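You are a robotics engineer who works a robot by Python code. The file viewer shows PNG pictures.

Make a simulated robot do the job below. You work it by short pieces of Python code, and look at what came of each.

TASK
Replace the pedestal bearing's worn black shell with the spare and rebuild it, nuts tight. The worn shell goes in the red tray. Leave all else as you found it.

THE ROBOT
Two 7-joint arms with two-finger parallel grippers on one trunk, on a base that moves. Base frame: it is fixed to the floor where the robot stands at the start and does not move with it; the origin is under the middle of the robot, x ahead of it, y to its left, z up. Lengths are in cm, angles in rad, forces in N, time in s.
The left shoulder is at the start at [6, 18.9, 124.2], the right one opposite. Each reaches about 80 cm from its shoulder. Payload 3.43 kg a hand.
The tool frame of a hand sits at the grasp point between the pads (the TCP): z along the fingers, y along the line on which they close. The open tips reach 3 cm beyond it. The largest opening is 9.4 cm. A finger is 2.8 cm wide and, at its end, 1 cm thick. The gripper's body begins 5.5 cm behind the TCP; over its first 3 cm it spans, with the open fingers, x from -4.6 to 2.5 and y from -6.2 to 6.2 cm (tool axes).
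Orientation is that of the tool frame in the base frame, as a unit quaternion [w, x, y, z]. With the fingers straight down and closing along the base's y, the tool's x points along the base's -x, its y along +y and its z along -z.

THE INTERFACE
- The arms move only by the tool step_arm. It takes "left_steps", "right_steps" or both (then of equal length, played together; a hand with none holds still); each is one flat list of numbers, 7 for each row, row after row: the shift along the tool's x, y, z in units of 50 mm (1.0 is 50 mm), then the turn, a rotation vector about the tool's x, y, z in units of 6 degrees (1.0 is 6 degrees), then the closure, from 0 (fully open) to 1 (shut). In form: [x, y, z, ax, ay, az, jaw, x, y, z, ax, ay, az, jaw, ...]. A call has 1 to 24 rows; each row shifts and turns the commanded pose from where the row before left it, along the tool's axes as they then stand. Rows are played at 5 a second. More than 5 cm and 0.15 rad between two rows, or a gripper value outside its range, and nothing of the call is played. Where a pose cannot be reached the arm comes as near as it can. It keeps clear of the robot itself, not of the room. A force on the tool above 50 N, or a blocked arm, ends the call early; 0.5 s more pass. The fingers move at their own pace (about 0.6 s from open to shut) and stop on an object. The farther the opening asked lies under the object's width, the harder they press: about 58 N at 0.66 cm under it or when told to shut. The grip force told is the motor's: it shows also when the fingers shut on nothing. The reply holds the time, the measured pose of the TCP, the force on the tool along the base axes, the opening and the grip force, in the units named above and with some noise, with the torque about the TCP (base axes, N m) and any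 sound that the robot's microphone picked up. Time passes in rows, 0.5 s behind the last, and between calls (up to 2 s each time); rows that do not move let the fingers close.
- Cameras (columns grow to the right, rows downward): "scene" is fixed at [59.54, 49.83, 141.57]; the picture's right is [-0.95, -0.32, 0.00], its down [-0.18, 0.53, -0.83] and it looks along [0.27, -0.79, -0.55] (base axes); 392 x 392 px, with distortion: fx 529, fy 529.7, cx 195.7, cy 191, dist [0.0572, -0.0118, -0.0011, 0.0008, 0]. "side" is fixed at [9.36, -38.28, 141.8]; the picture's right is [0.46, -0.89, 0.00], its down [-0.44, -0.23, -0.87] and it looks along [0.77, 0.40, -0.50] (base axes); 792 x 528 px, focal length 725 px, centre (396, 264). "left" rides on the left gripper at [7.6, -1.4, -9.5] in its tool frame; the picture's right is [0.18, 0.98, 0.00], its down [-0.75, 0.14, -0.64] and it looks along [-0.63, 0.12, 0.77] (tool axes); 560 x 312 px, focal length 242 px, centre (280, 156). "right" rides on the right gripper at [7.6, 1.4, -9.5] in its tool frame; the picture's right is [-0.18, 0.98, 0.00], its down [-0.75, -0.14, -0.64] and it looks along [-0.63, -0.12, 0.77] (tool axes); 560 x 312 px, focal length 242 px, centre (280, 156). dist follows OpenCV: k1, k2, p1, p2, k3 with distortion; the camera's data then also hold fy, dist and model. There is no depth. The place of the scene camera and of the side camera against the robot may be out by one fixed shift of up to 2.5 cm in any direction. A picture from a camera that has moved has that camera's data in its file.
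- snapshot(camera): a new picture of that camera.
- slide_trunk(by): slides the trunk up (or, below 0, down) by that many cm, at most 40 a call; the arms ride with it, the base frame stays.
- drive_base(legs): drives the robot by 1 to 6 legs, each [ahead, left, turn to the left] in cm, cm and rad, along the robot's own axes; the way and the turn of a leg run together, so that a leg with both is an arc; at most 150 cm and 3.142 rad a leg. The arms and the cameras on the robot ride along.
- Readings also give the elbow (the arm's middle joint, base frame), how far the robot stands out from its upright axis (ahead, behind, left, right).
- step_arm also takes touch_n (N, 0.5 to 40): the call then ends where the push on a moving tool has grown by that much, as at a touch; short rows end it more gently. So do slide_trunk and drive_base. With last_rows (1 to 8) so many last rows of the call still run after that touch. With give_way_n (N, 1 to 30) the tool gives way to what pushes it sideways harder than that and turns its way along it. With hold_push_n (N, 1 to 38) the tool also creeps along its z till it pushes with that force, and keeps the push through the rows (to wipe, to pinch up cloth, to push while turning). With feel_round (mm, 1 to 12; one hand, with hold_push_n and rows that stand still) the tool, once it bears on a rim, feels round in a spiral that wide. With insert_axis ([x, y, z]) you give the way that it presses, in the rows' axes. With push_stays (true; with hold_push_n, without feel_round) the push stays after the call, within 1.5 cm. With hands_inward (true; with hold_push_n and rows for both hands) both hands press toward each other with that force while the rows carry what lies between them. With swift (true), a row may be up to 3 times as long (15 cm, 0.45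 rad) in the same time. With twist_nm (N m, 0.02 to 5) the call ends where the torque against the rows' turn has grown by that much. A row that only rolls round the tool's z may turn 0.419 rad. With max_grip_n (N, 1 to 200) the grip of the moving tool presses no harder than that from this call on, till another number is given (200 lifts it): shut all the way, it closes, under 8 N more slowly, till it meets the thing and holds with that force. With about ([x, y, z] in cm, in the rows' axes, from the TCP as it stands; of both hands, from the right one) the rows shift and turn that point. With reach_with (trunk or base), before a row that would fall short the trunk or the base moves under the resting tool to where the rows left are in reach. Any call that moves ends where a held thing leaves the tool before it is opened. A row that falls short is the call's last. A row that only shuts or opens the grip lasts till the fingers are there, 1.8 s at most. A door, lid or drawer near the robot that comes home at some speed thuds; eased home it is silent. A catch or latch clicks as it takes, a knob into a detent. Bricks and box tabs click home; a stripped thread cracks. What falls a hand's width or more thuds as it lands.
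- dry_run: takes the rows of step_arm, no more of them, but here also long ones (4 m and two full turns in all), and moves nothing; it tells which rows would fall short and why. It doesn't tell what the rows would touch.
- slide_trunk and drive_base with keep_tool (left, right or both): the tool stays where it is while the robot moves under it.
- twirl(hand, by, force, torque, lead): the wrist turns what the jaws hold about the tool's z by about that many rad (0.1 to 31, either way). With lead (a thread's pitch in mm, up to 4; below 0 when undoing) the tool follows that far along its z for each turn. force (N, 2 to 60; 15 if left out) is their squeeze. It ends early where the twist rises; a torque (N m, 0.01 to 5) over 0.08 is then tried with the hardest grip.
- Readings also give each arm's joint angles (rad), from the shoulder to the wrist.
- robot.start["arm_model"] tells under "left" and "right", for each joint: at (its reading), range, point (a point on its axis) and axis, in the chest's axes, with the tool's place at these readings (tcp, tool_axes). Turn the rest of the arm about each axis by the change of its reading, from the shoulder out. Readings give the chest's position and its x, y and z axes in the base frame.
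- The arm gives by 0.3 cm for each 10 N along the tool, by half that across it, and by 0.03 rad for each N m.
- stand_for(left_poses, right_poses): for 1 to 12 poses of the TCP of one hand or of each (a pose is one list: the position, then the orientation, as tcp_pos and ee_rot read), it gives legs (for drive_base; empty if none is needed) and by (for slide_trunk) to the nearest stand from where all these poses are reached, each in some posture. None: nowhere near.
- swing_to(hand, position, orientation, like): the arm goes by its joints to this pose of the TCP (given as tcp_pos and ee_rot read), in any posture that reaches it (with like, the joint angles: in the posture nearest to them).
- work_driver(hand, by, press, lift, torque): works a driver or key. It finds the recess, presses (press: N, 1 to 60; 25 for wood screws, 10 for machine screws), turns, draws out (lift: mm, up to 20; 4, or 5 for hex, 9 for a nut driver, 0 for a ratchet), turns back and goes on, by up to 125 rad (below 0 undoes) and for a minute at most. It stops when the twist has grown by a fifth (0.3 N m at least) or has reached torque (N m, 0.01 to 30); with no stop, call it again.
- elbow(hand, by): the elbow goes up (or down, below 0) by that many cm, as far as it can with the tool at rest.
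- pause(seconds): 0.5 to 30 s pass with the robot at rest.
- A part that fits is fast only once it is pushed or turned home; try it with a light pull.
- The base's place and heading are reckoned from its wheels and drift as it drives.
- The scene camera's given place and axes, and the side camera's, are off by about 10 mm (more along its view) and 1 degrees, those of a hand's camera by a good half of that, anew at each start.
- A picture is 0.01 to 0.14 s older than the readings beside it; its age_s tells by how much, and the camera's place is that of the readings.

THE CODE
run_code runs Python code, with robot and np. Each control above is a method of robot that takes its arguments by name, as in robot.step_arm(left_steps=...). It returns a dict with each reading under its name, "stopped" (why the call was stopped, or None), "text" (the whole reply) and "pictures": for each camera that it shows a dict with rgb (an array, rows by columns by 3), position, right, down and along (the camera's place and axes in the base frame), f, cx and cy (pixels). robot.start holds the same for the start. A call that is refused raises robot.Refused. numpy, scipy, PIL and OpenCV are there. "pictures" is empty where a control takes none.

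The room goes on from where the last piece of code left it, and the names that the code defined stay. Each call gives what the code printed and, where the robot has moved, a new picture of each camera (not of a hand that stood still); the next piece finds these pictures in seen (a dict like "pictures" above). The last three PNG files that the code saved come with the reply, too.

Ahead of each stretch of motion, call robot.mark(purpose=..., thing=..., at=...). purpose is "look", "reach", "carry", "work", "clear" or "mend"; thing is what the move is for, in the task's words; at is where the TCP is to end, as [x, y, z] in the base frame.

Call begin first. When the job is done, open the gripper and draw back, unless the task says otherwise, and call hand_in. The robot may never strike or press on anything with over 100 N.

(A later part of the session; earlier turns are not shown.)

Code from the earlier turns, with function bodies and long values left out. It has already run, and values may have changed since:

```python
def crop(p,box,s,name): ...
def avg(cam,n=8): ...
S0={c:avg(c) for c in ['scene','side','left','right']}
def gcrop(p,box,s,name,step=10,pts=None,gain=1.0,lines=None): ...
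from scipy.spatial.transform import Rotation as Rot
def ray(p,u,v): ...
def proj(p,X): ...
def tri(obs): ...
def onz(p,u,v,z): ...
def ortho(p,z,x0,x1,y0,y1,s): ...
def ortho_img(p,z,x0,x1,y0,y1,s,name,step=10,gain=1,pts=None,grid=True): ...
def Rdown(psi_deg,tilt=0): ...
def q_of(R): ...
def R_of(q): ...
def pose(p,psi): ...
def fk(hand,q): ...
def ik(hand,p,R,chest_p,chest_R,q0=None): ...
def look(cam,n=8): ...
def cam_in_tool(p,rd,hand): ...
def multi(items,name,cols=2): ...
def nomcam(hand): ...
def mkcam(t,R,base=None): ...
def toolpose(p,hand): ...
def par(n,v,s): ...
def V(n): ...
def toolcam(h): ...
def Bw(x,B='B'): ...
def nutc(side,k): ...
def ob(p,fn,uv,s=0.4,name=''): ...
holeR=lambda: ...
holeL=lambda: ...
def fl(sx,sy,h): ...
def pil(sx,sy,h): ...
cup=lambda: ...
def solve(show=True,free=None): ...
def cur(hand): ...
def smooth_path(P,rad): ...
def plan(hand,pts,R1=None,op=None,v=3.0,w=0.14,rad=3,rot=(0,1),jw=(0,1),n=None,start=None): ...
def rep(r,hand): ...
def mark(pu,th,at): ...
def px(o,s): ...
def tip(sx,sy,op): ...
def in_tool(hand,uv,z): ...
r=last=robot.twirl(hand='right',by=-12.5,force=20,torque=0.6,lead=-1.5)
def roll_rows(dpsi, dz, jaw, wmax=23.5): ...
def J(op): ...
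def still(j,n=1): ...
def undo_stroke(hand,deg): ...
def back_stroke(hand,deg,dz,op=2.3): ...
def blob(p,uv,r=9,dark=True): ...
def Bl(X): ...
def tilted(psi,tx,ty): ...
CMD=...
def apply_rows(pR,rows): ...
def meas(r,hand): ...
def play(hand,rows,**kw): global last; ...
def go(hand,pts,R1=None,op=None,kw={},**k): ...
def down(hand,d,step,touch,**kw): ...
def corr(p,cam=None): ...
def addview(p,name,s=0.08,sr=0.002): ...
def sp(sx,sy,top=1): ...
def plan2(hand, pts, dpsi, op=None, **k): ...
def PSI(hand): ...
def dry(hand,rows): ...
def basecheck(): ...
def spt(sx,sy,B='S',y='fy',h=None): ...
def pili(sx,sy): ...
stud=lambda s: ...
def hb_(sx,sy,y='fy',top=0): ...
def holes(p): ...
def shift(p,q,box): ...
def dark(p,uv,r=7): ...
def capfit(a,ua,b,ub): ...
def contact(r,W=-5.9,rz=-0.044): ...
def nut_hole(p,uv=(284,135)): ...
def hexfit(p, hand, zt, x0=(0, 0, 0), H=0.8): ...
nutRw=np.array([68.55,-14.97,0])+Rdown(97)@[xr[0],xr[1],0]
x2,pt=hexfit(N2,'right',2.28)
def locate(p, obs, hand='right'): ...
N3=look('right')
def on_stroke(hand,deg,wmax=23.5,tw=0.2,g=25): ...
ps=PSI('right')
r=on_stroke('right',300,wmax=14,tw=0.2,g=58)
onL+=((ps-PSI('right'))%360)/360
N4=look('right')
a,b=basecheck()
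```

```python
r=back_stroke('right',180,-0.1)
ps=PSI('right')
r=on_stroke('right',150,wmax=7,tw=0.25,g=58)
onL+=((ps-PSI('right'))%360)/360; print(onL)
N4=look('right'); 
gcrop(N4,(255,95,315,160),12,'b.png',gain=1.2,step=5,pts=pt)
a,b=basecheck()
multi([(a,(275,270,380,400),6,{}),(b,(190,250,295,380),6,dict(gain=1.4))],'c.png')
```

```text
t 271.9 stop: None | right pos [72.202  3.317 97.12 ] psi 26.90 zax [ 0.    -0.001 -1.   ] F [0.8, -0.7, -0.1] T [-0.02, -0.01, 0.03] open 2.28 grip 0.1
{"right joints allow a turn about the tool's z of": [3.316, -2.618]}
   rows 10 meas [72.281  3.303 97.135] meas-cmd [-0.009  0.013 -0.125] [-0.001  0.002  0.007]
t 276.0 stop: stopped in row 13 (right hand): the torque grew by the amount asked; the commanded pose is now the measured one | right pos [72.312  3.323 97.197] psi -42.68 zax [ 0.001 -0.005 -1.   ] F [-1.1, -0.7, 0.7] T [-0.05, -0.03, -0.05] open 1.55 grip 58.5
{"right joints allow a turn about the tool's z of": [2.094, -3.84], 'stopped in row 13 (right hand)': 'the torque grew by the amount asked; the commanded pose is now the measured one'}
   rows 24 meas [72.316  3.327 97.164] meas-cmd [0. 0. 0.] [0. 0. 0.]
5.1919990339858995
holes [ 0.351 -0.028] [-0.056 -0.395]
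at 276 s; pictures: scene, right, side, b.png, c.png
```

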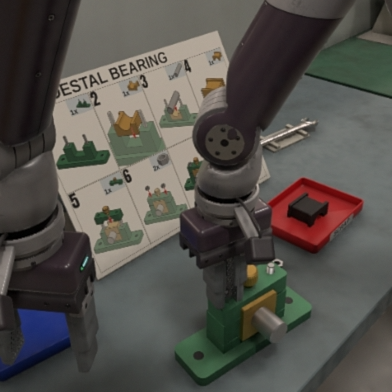

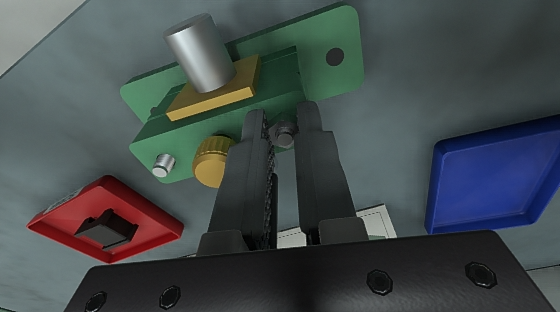

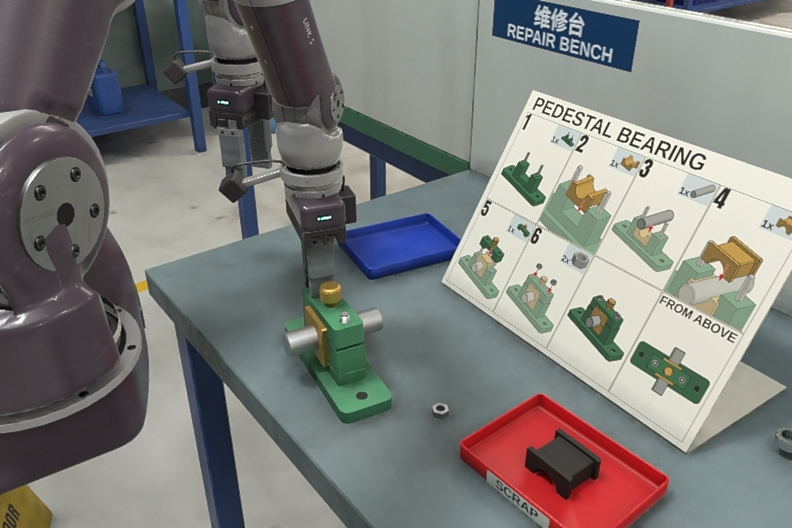

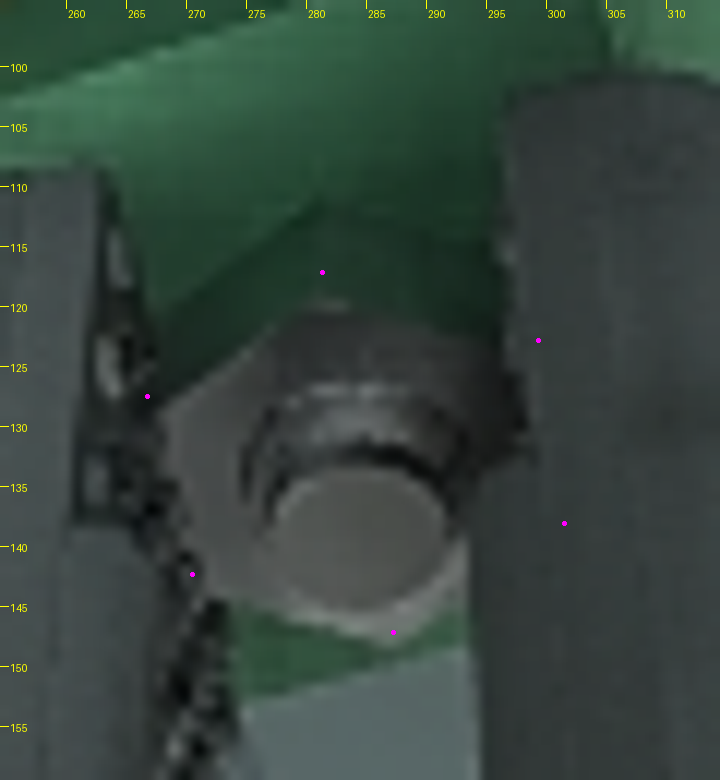

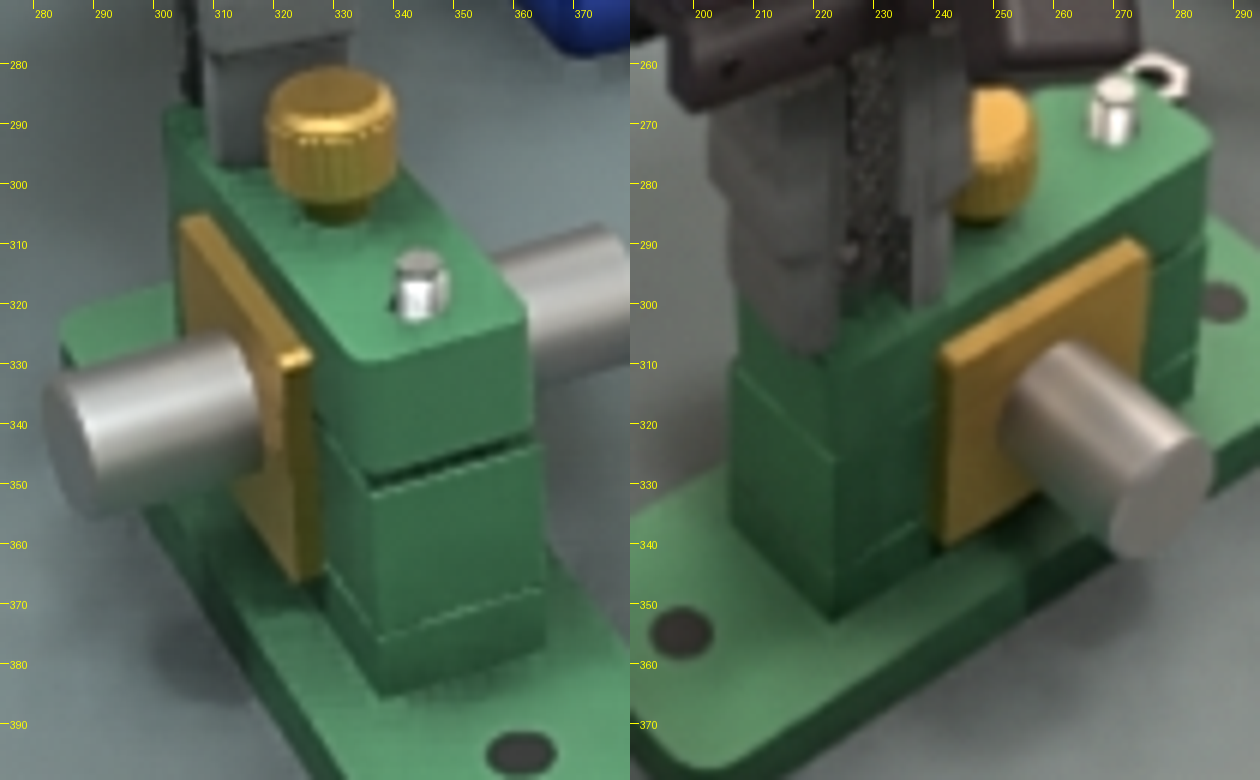

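```python
r=play('right',[[0,0,0,0,0,2/6,1]]*4+still(1,2),twist_nm=0.7)
N5=look('right'); x5,pt5=hexfit(N5,'right',2.3); print(x5, hexfit(N4,'right',2.3)[0])
multi([(N4,(255,95,315,160),9,dict(gain=2.5,step=5)),(N5,(255,95,315,160),9,dict(gain=2.5,step=5))],'b.png')
a,b=basecheck()
multi([(a,(275,270,380,400),6,{}),(b,(190,250,295,380),6,dict(gain=1.4))],'c.png')
```

```text
t 277.2 stop: None | right pos [72.269  3.369 97.164] psi -50.06 zax [-0.    -0.007 -1.   ] F [-1.0, 0.4, -0.2] T [-0.01, -0.02, 0.1] open 1.55 grip 58.1
{'left_mean force': [0.2, 0.25, -0.19], 'right_mean force': [-2.1, 0.07, 0.1], "right joints allow a turn about the tool's z of": [1.92, -4.014]}
   rows 6 meas [72.294  3.354 97.142] meas-cmd [-0.022  0.028 -0.021] [-0.003  0.001  0.009]
[ 0.004 -0.01  -0.019] [ 0.009 -0.029 -0.019]
holes [ 0.307 -0.011] [ 0.06  -0.395]
at 277 s; pictures: scene, right, side, b.png, c.png
```

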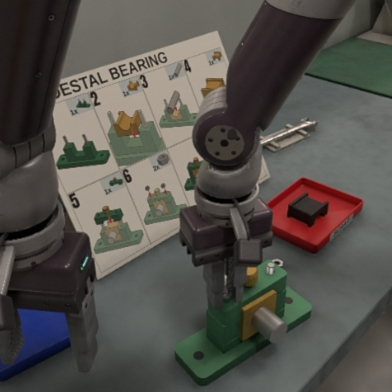

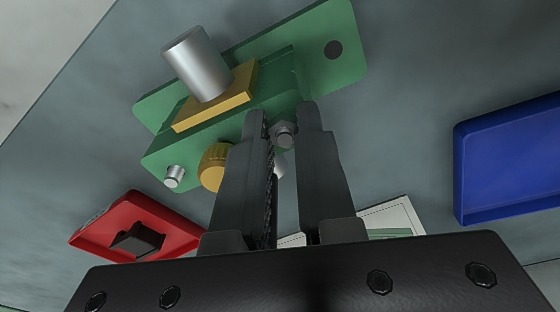

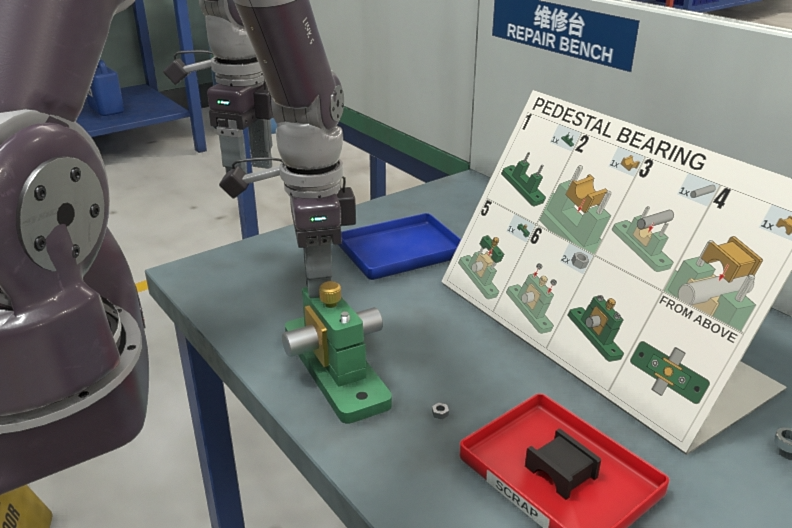

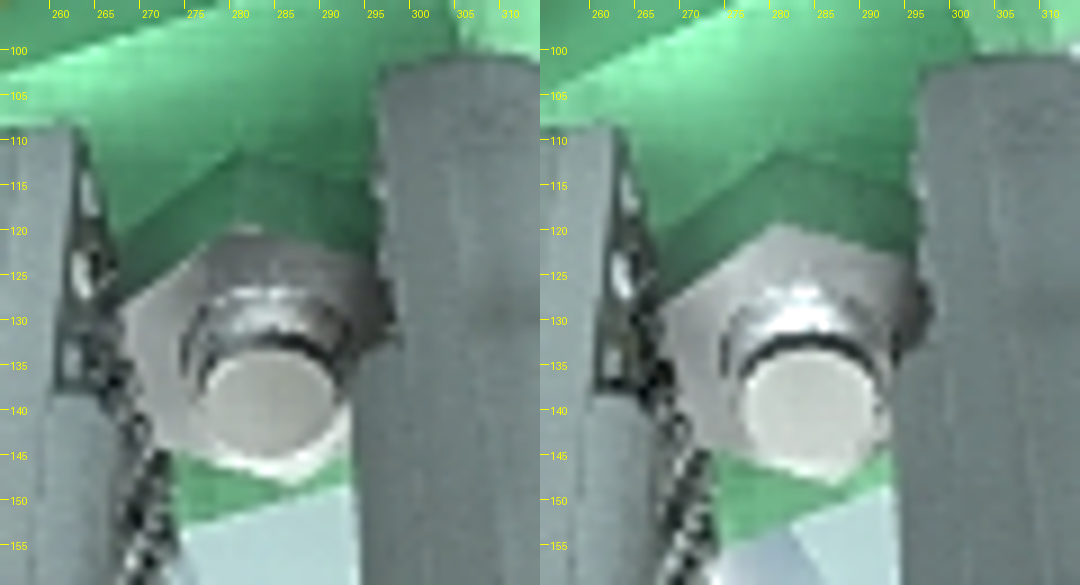

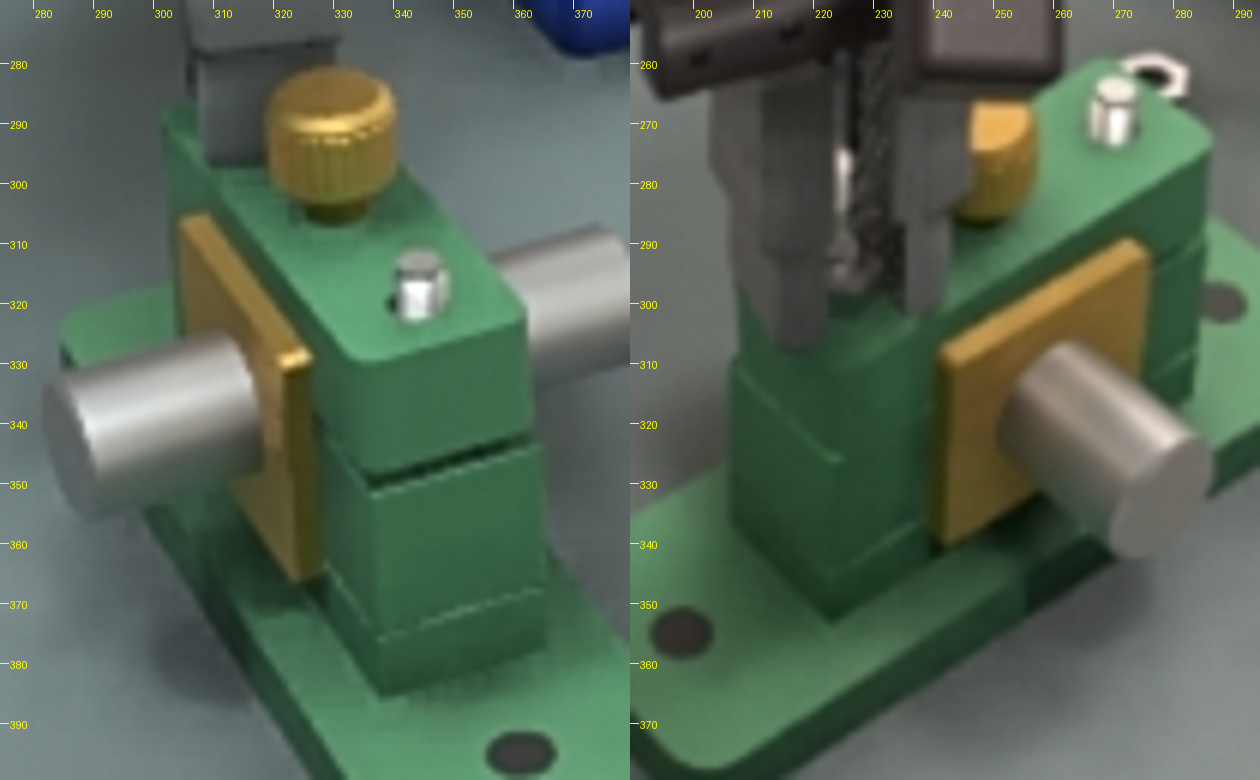

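```python
L_POSE=CMD['right']; L_PSI=-50.1
p0=CMD['right'][0]
mark('clear','left nut',p0)
play('right',still(J(2.4)))
tg=np.r_[nutRw[:2],88.1]
mark('reach','right nut',tg)
go('right',[[p0[0],p0[1],102],[tg[0],tg[1],101.7],tg],Rdown(37),2.75,rot=(.12,.88),jw=(.2,.7),rad=[2,6],v=2.6)
N1=look('right'); x1,pt1=hexfit(N1,'right',meas(last,'right')[0][2]-85.78); print(x1)
gcrop(N1,(220,70,350,190),7,'a.png',gain=1.6,pts=pt1)
a,b=basecheck()
multi([(a,(275,270,380,400),6,{}),(b,(190,250,295,380),6,dict(gain=1.4))],'b.png')
```

```text
t 277.9 stop: None | right pos [72.452  3.33  97.279] psi -50.19 zax [-0.001 -0.007 -1.   ] F [-0.6, 0.4, -0.8] T [-0.01, -0.01, 0.02] open 2.4 grip 0.1
{'left_mean force': [-0.07, -0.15, -0.34], 'right_mean force': [-0.87, 0.18, -0.2], "right joints allow a turn about the tool's z of": [1.92, -4.014]}
   rows 1 meas [72.421  3.33  97.21 ] meas-cmd [0.105 0.004 0.046] [-0.003  0.001  0.008]
t 281.7 stop: None | right pos [ 68.58  -15.064  88.111] psi 37.49 zax [ 0.001  0.005 -1.   ] F [0.2, 0.5, 0.1] T [0.02, 0.0, -0.03] open 2.67 grip 0.1
{"right joints allow a turn about the tool's z of": [3.84, -1.92]}
   rows 17 meas [ 68.585 -15.112  88.086] meas-cmd [ 0.014 -0.15  -0.014] [ 0.005 -0.001  0.008]
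[-0.012  0.11   0.01 ]
holes [ 0.329 -0.029] [-0.117 -0.445]
at 282 s; pictures: scene, right, side, a.png, b.png
```

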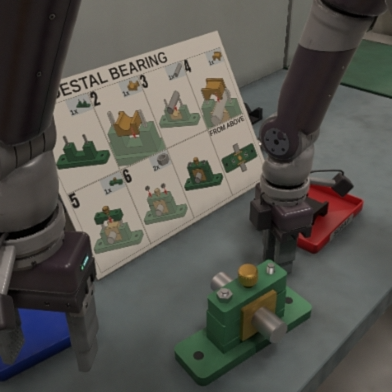

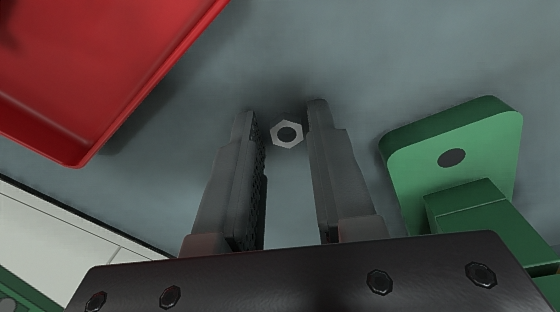

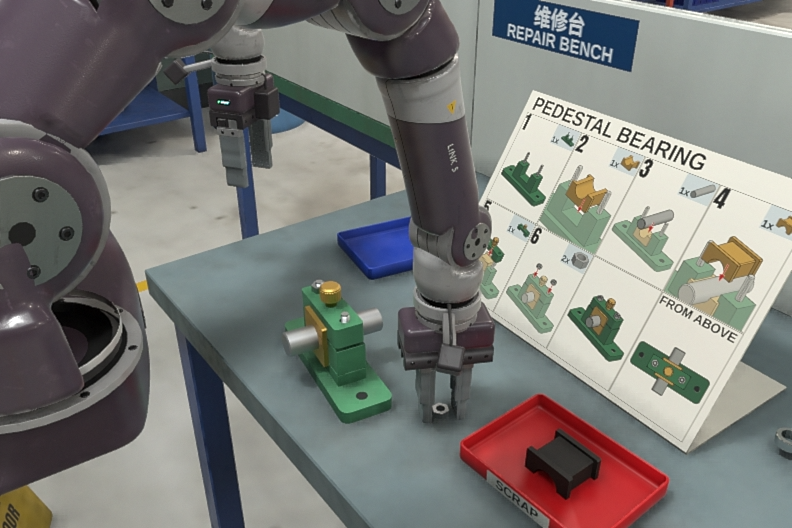

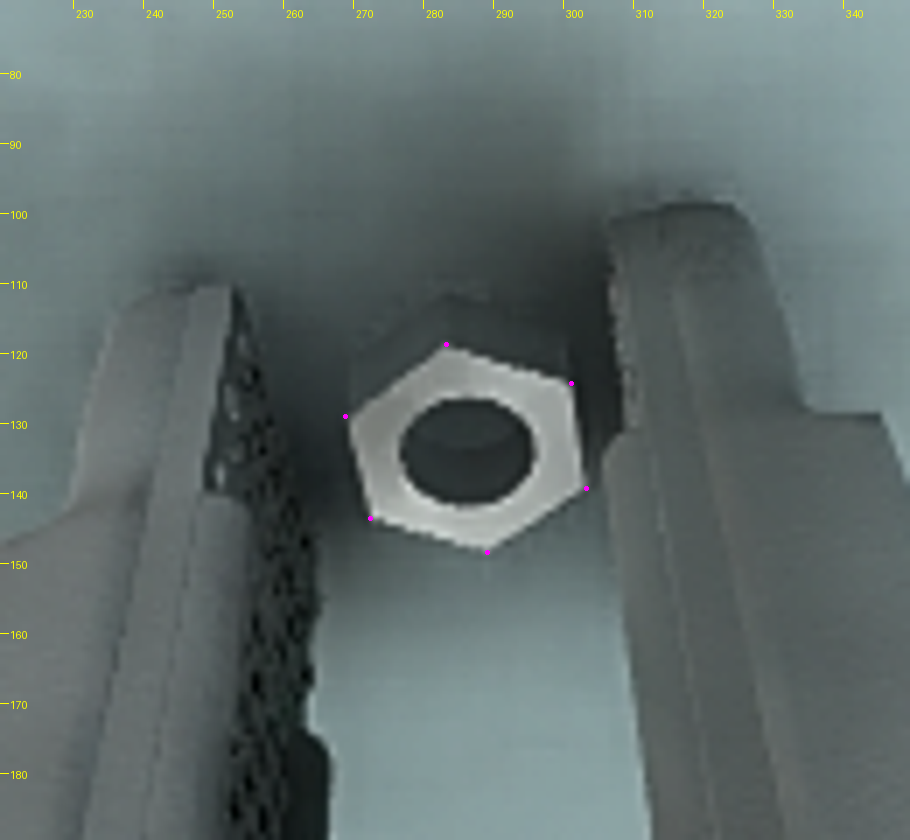

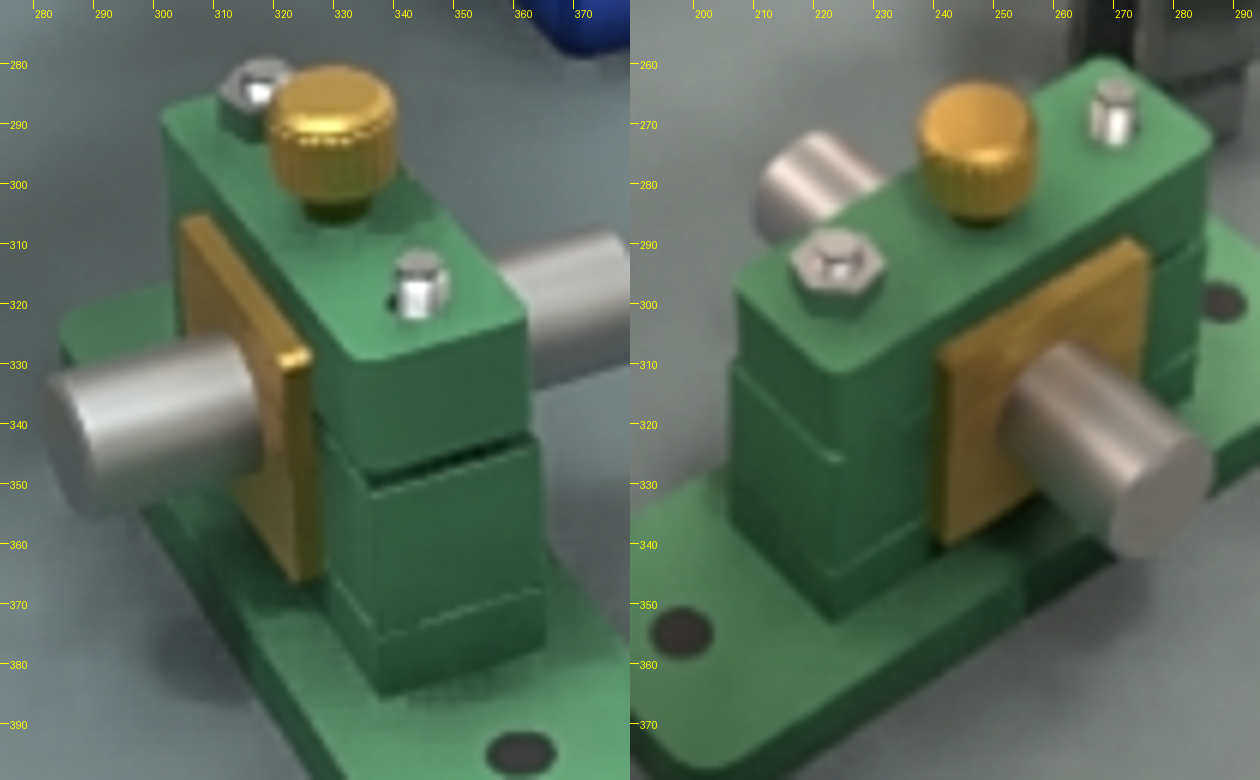

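```python
CMD['right']=(CMD['right'][0]+[0.04,-0.1,0],Rot.from_rotvec([0.002,0,0.008]).as_matrix()@CMD['right'][1])
play('right',[[x1[0]/5,x1[1]/5,0,0,0,0,J(2.2)]]+still(1),max_grip_n=25)
p0=CMD['right'][0]
hv=np.array([67.84,-3.06,99.0])
mark('carry','right nut',hv-[0,0,.9])
go('right',[[p0[0],p0[1],101],hv+[0,0,2],hv],Rdown(152),rot=(.05,.95),rad=[5,1.8],v=2.6,w=0.147)
N2=look('right'); x2,pt=hexfit(N2,'right',2.31); print(x2)
gcrop(N2,(105,10,375,160),4.4,'a.png',gain=1.7,pts=np.r_[pt,proj(corr(N2),[stud(1)(),stud(-1)(),holeL(),holeR(),pil(1,-1,'hb')(),pil(-1,-1,'hb')()])])
gcrop(N2,(255,95,315,160),12,'b.png',gain=2.2,step=5,pts=np.r_[pt,proj(corr(N2),[stud(-1)()])])
```

```text
t 282.8 stop: None | right pos [ 68.446 -14.97   88.024] psi 37.52 zax [-0.001 -0.    -1.   ] F [0.0, 0.7, -0.4] T [0.02, 0.05, -0.05] open 1.63 grip 20.5
{"right joints allow a turn about the tool's z of": [3.84, -1.92]}
   rows 2 meas [ 68.478 -14.97   88.032] meas-cmd [-0.076 -0.002 -0.068] [-0.003  0.001  0.001]
t 286.7 stop: None | right pos [67.827 -2.857 98.95 ] psi 152.13 zax [-0.002  0.004 -1.   ] F [0.4, 0.2, 0.3] T [-0.02, 0.0, -0.01] open 1.62 grip 21.0
{"right joints allow a turn about the tool's z of": [5.585, -0.349]}
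   rows 18 meas [67.839 -2.893 98.945] meas-cmd [-0.001  0.167 -0.055] [0.003 0.002 0.001]
[ 0.004  0.013 -0.027]
at 287 s; pictures: scene, right, side, a.png, b.png
```

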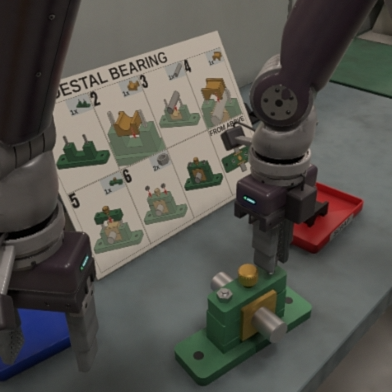

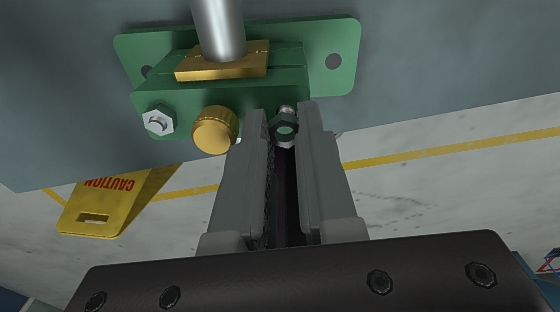

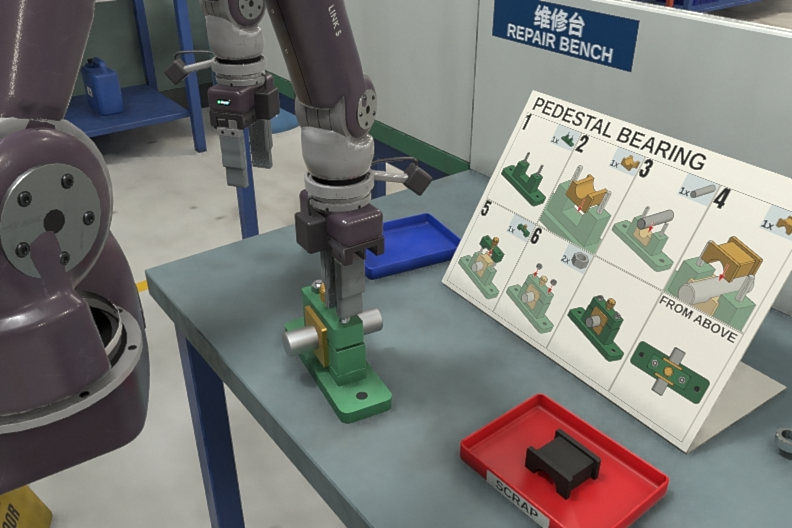

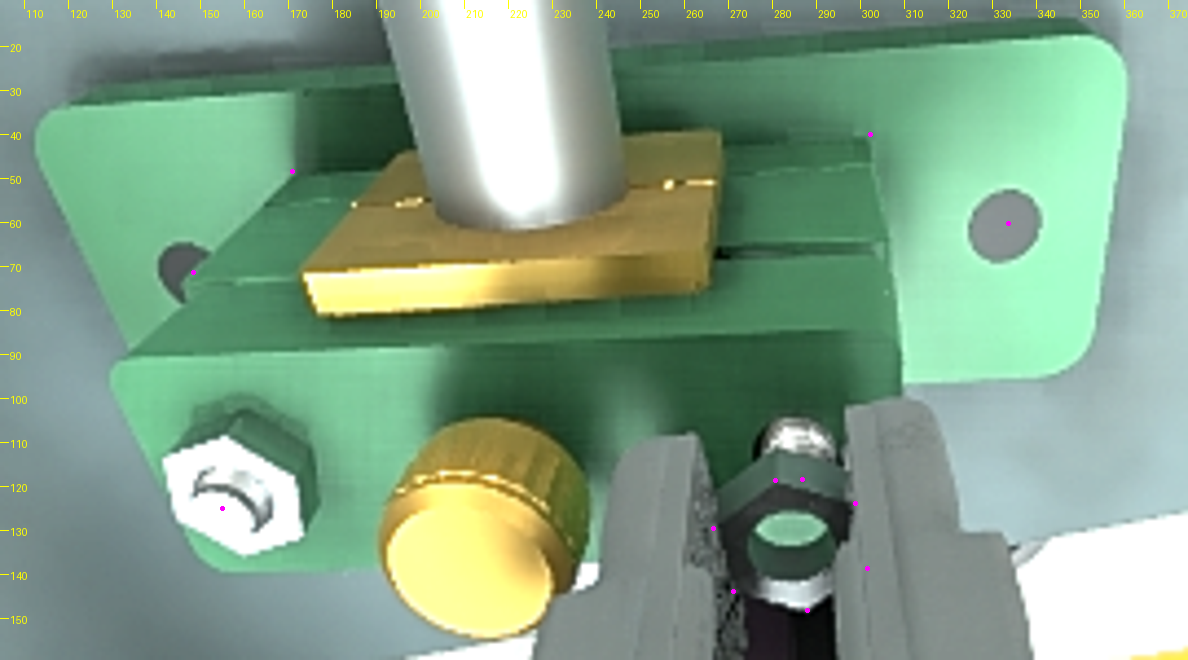

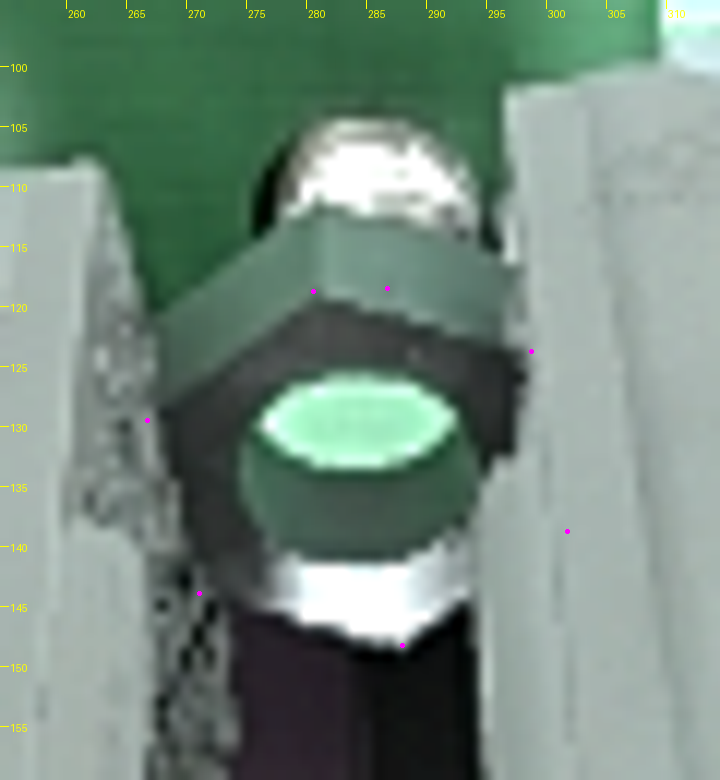

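```python
c=px((105,10),4.4)
t,R=locate(N2,[(holeR,blob(N2,(333,61),13),.3),(stud(1),c(226,516),.8),(pil(1,-1,'hb'),c(294,173),.7),(pil(-1,-1,'hb'),c(868,137),.7)])
e=R.T@(stud(-1)()-t); print(t,'stud in tool',e)
d=R@[e[0]-0.0,e[1]-0.02,0]; d[2]=0
if np.linalg.norm(d)<0.35:
    p0=CMD['right'][0]; tot=(t[2]-98.02)+0.17
    rows=list(plan('right',[p0+d+[0,0,-.15]],None,start=CMD['right'],n=2))+[[0,0,s*(tot-.15)/5,0,0,0,1] for s in [.2,.2,.18,.14,.14,.14]]+still(1,2)
    r=play('right',rows,touch_n=8)
    N3=look('right'); gcrop(N3,(255,95,315,160),12,'b.png',gain=2.2,step=5,pts=pt)
```

```text
resid [ 0.605  0.174 -0.478 -1.263 -0.418  0.74  -0.271  0.332]
[67.875 -2.946 99.028] stud in tool [0.003 0.12  3.784]
t 288.9 stop: None | right pos [67.849 -3.136 97.957] psi 151.88 zax [-0.003  0.002 -1.   ] F [-0.8, -2.4, 5.1] T [-0.02, 0.02, 0.01] open 1.62 grip 20.8
{'left_mean force': [0.16, 0.25, -0.28], 'right_mean force': [-0.62, -2.57, 5.43], "right joints allow a turn about the tool's z of": [5.585, -0.349]}
   rows 10 meas [67.855 -3.163 97.988] meas-cmd [ 0.059 -0.013  0.166] [ 0.001  0.002 -0.002]
at 289 s; pictures: scene, right, side, b.png
```

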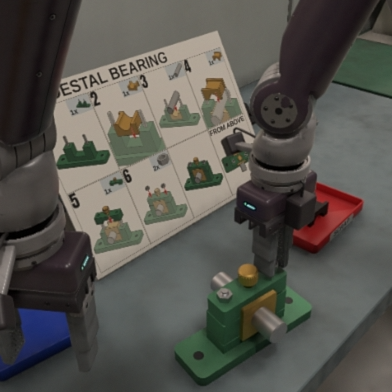

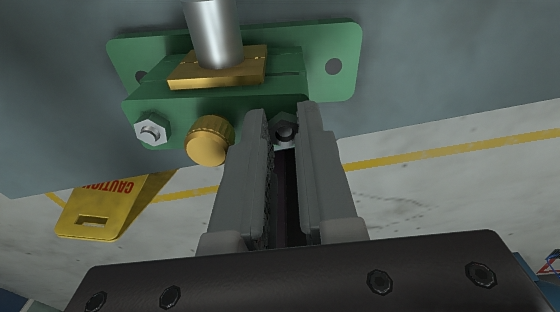

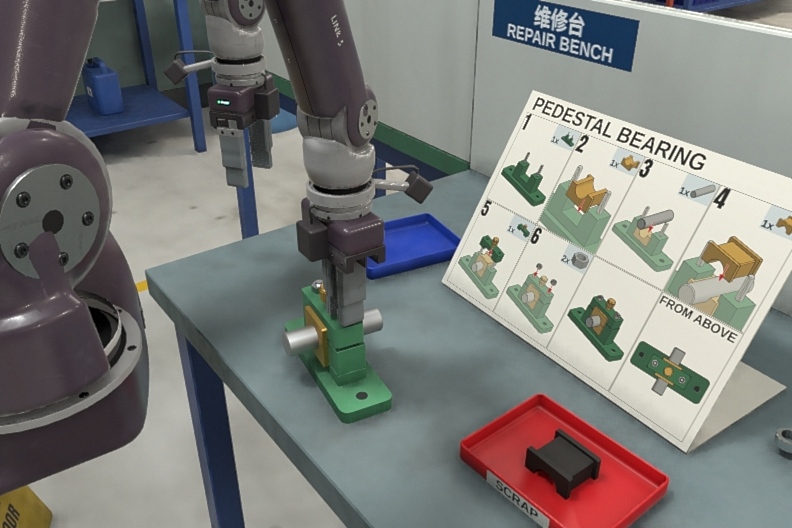

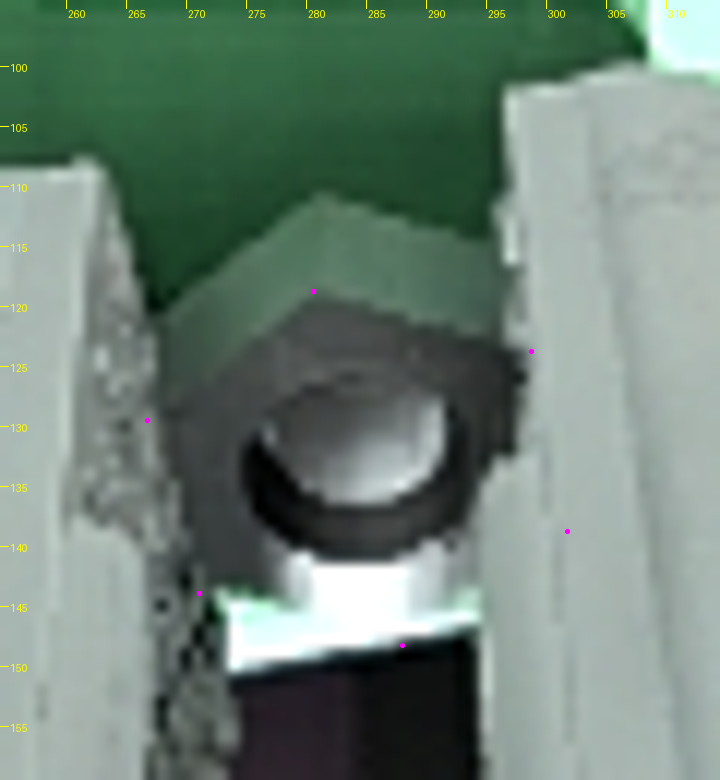

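```python
mark('work','right nut',CMD['right'][0]-[0,0,.6])
r=play('right',roll_rows(-300,-0.125,1,wmax=20),twist_nm=0.3); onR=300/360
N3=look('right',4)
if not r['stopped'] and r['right_force'][2]<8.5:
    for i in range(3):
        r=back_stroke('right',300,0.22 if i==0 else 0)
        if r['stopped']: break
        r=on_stroke('right',300); onR+=300/360
        if r['stopped']: break
print(onR)
N4=look('right')
multi([(N3,(255,95,315,160),9,dict(gain=1.2,step=5,pts=pt)),(N4,(255,95,315,160),9,dict(gain=1.2,step=5,pts=pt))],'b.png')
a,b=basecheck()
multi([(a,(275,270,380,400),6,{}),(b,(190,250,295,380),6,dict(gain=1.4))],'c.png')
```

```text
t 292.7 stop: None | right pos [67.688 -3.042 97.846] psi -148.05 zax [-0.003 -0.001 -1.   ] F [-2.3, -0.5, 7.2] T [-0.02, 0.03, 0.01] open 1.63 grip 21.0
{"right joints allow a turn about the tool's z of": [0.349, -5.585]}
   rows 17 meas [67.744 -3.086 97.878] meas-cmd [-0.052  0.064  0.181] [ 0.001  0.003 -0.001]
t 296.9 stop: None | right pos [67.911 -3.092 97.812] psi 152.16 zax [-0.003 -0.002 -1.   ] F [0.9, -0.2, -0.1] T [0.01, 0.0, 0.02] open 2.29 grip 0.1
{"right joints allow a turn about the tool's z of": [5.585, -0.349]}
   rows 16 meas [67.87  -3.136 97.856] meas-cmd [ 0.075  0.014 -0.061] [-0.001  0.004  0.002]
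t 300.9 stop: None | right pos [67.901 -3.109 97.741] psi -148.17 zax [-0.004 -0.003 -1.   ] F [-1.4, -0.1, 2.1] T [0.09, 0.03, 0.03] open 1.64 grip 21.9
{"right joints allow a turn about the tool's z of": [0.349, -5.585]}
   rows 16 meas [67.806 -3.074 97.79 ] meas-cmd [ 0.01   0.075 -0.002] [-0.004  0.004 -0.003]
t 304.8 stop: None | right pos [67.835 -3.054 97.721] psi 152.01 zax [-0.002 -0.    -1.   ] F [-0.1, -0.5, -0.1] T [-0.03, 0.03, 0.01] open 2.33 grip 0.1
{"right joints allow a turn about the tool's z of": [5.585, -0.349]}
   rows 16 meas [67.792 -3.092 97.77 ] meas-cmd [-0.003  0.058 -0.022] [-0.001  0.002 -0.001]
t 308.8 stop: None | right pos [67.816 -3.019 97.706] psi -148.16 zax [-0.002 -0.001 -1.   ] F [-1.2, 0.6, 0.4] T [-0.02, -0.06, 0.0] open 1.61 grip 20.8
{"right joints allow a turn about the tool's z of": [0.349, -5.585]}
   rows 16 meas [67.848 -3.085 97.663] meas-cmd [ 0.052  0.065 -0.004] [-0.     0.    -0.002]
t 312.7 stop: None | right pos [67.758 -3.033 97.693] psi 151.96 zax [ 0.003 -0.002 -1.   ] F [-0.5, 0.6, 0.6] T [0.01, 0.0, 0.01] open 2.36 grip 0.1
{"right joints allow a turn about the tool's z of": [5.585, -0.349]}
   rows 16 meas [67.824 -3.076 97.671] meas-cmd [0.028 0.073 0.004] [-0.002 -0.003  0.   ]
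t 316.7 stop: None | right pos [67.907 -3.069 97.432] psi -148.15 zax [-0.002  0.001 -1.   ] F [2.1, 0.8, -0.7] T [-0.01, 0.0, 0.02] open 1.62 grip 21.7
{"right joints allow a turn about the tool's z of": [0.349, -5.585]}
   rows 16 meas [67.858 -3.03  97.531] meas-cmd [ 0.063  0.12  -0.011] [ 0.     0.001 -0.003]
3.3333333333333335
holes [ 0.266 -0.003] [-0.202 -0.352]
at 317 s; pictures: scene, right, side, b.png, c.png
```

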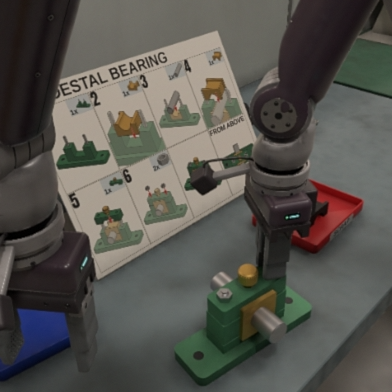

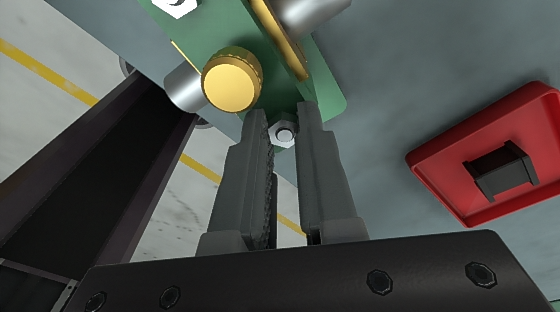

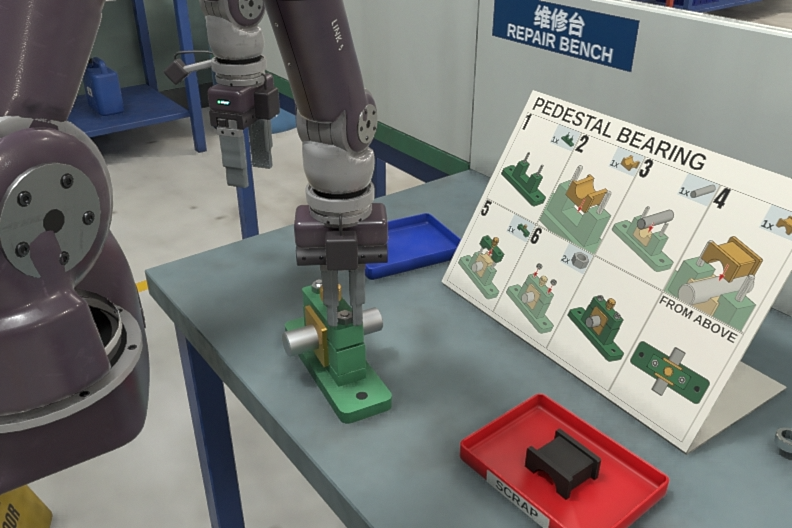

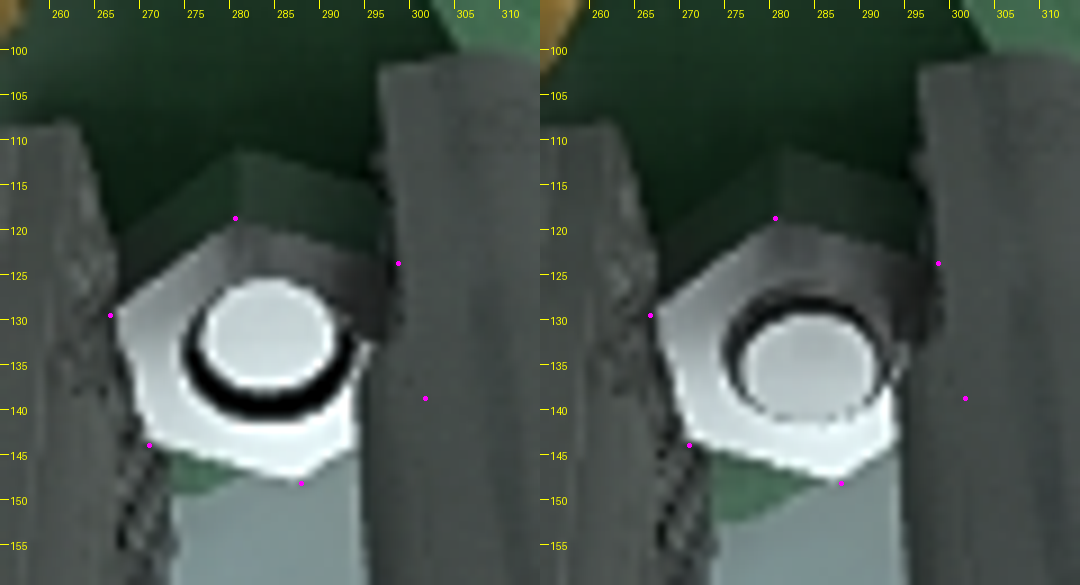

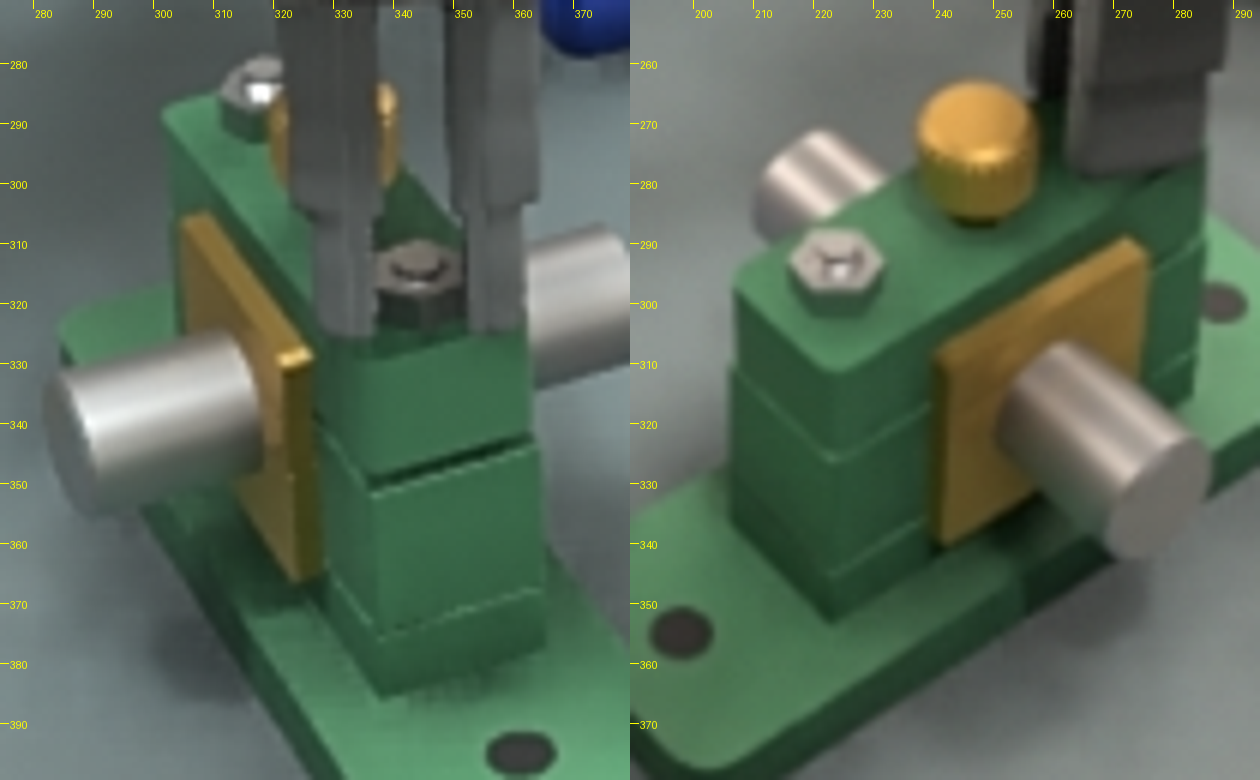

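```python
for i in range(2):
    r=back_stroke('right',300,0)
    ps=PSI('right')
    r=on_stroke('right',300,wmax=20 if i==0 else 14,tw=0.25,g=58)
    onR+=((ps-PSI('right'))%360)/360; print(onR)
    if r['stopped']: break
N4=look('right')
gcrop(N4,(255,95,315,160),9,'b.png',gain=1.2,step=5,pts=pt)
a,b=basecheck()
multi([(a,(275,270,380,400),6,{}),(b,(190,250,295,380),6,dict(gain=1.4))],'c.png')
```

```text
t 320.4 stop: None | right pos [67.914 -3.018 97.528] psi 152.27 zax [ 0.001 -0.001 -1.   ] F [0.2, -0.8, -0.1] T [0.03, 0.0, 0.01] open 2.35 grip 0.1
{"right joints allow a turn about the tool's z of": [5.585, -0.349]}
   rows 16 meas [67.862 -3.039 97.529] meas-cmd [ 0.066  0.111 -0.013] [-0.002 -0.001  0.004]
t 324.6 stop: None | right pos [67.868 -3.056 97.308] psi -148.07 zax [-0.004  0.001 -1.   ] F [-1.2, 0.1, -0.1] T [0.02, -0.01, 0.01] open 1.59 grip 57.5
{"right joints allow a turn about the tool's z of": [0.349, -5.585]}
   rows 18 meas [67.829 -3.058 97.369] meas-cmd [ 0.033  0.092 -0.048] [ 0.001  0.003 -0.001]
4.166666666666667
t 328.6 stop: None | right pos [67.766 -3.009 97.356] psi 152.19 zax [ 0.001 -0.    -1.   ] F [-0.7, 0.3, -0.4] T [-0.06, -0.02, 0.0] open 2.29 grip 0.1
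{"right joints allow a turn about the tool's z of": [5.585, -0.349]}
   rows 16 meas [67.773 -3.04  97.398] meas-cmd [-0.023  0.11  -0.019] [-0.    -0.001  0.003]
t 335.1 stop: stopped in row 24 (right hand): the torque grew by the amount asked; the commanded pose is now the measured one | right pos [67.871 -3.005 97.237] psi -138.35 zax [-0.004 -0.001 -1.   ] F [-1.2, 1.7, 0.9] T [0.02, -0.02, -0.07] open 1.61 grip 58.1
{"right joints allow a turn about the tool's z of": [0.524, -5.411], 'stopped in row 24 (right hand)': 'the torque grew by the amount asked; the commanded pose is now the measured one'}
   rows 24 meas [67.866 -3.007 97.244] meas-cmd [0. 0. 0.] [0. 0. 0.]
4.9732932250871995
holes [0.303 0.006] [-0.163 -0.379]
at 335 s; pictures: scene, right, side, b.png, c.png
```

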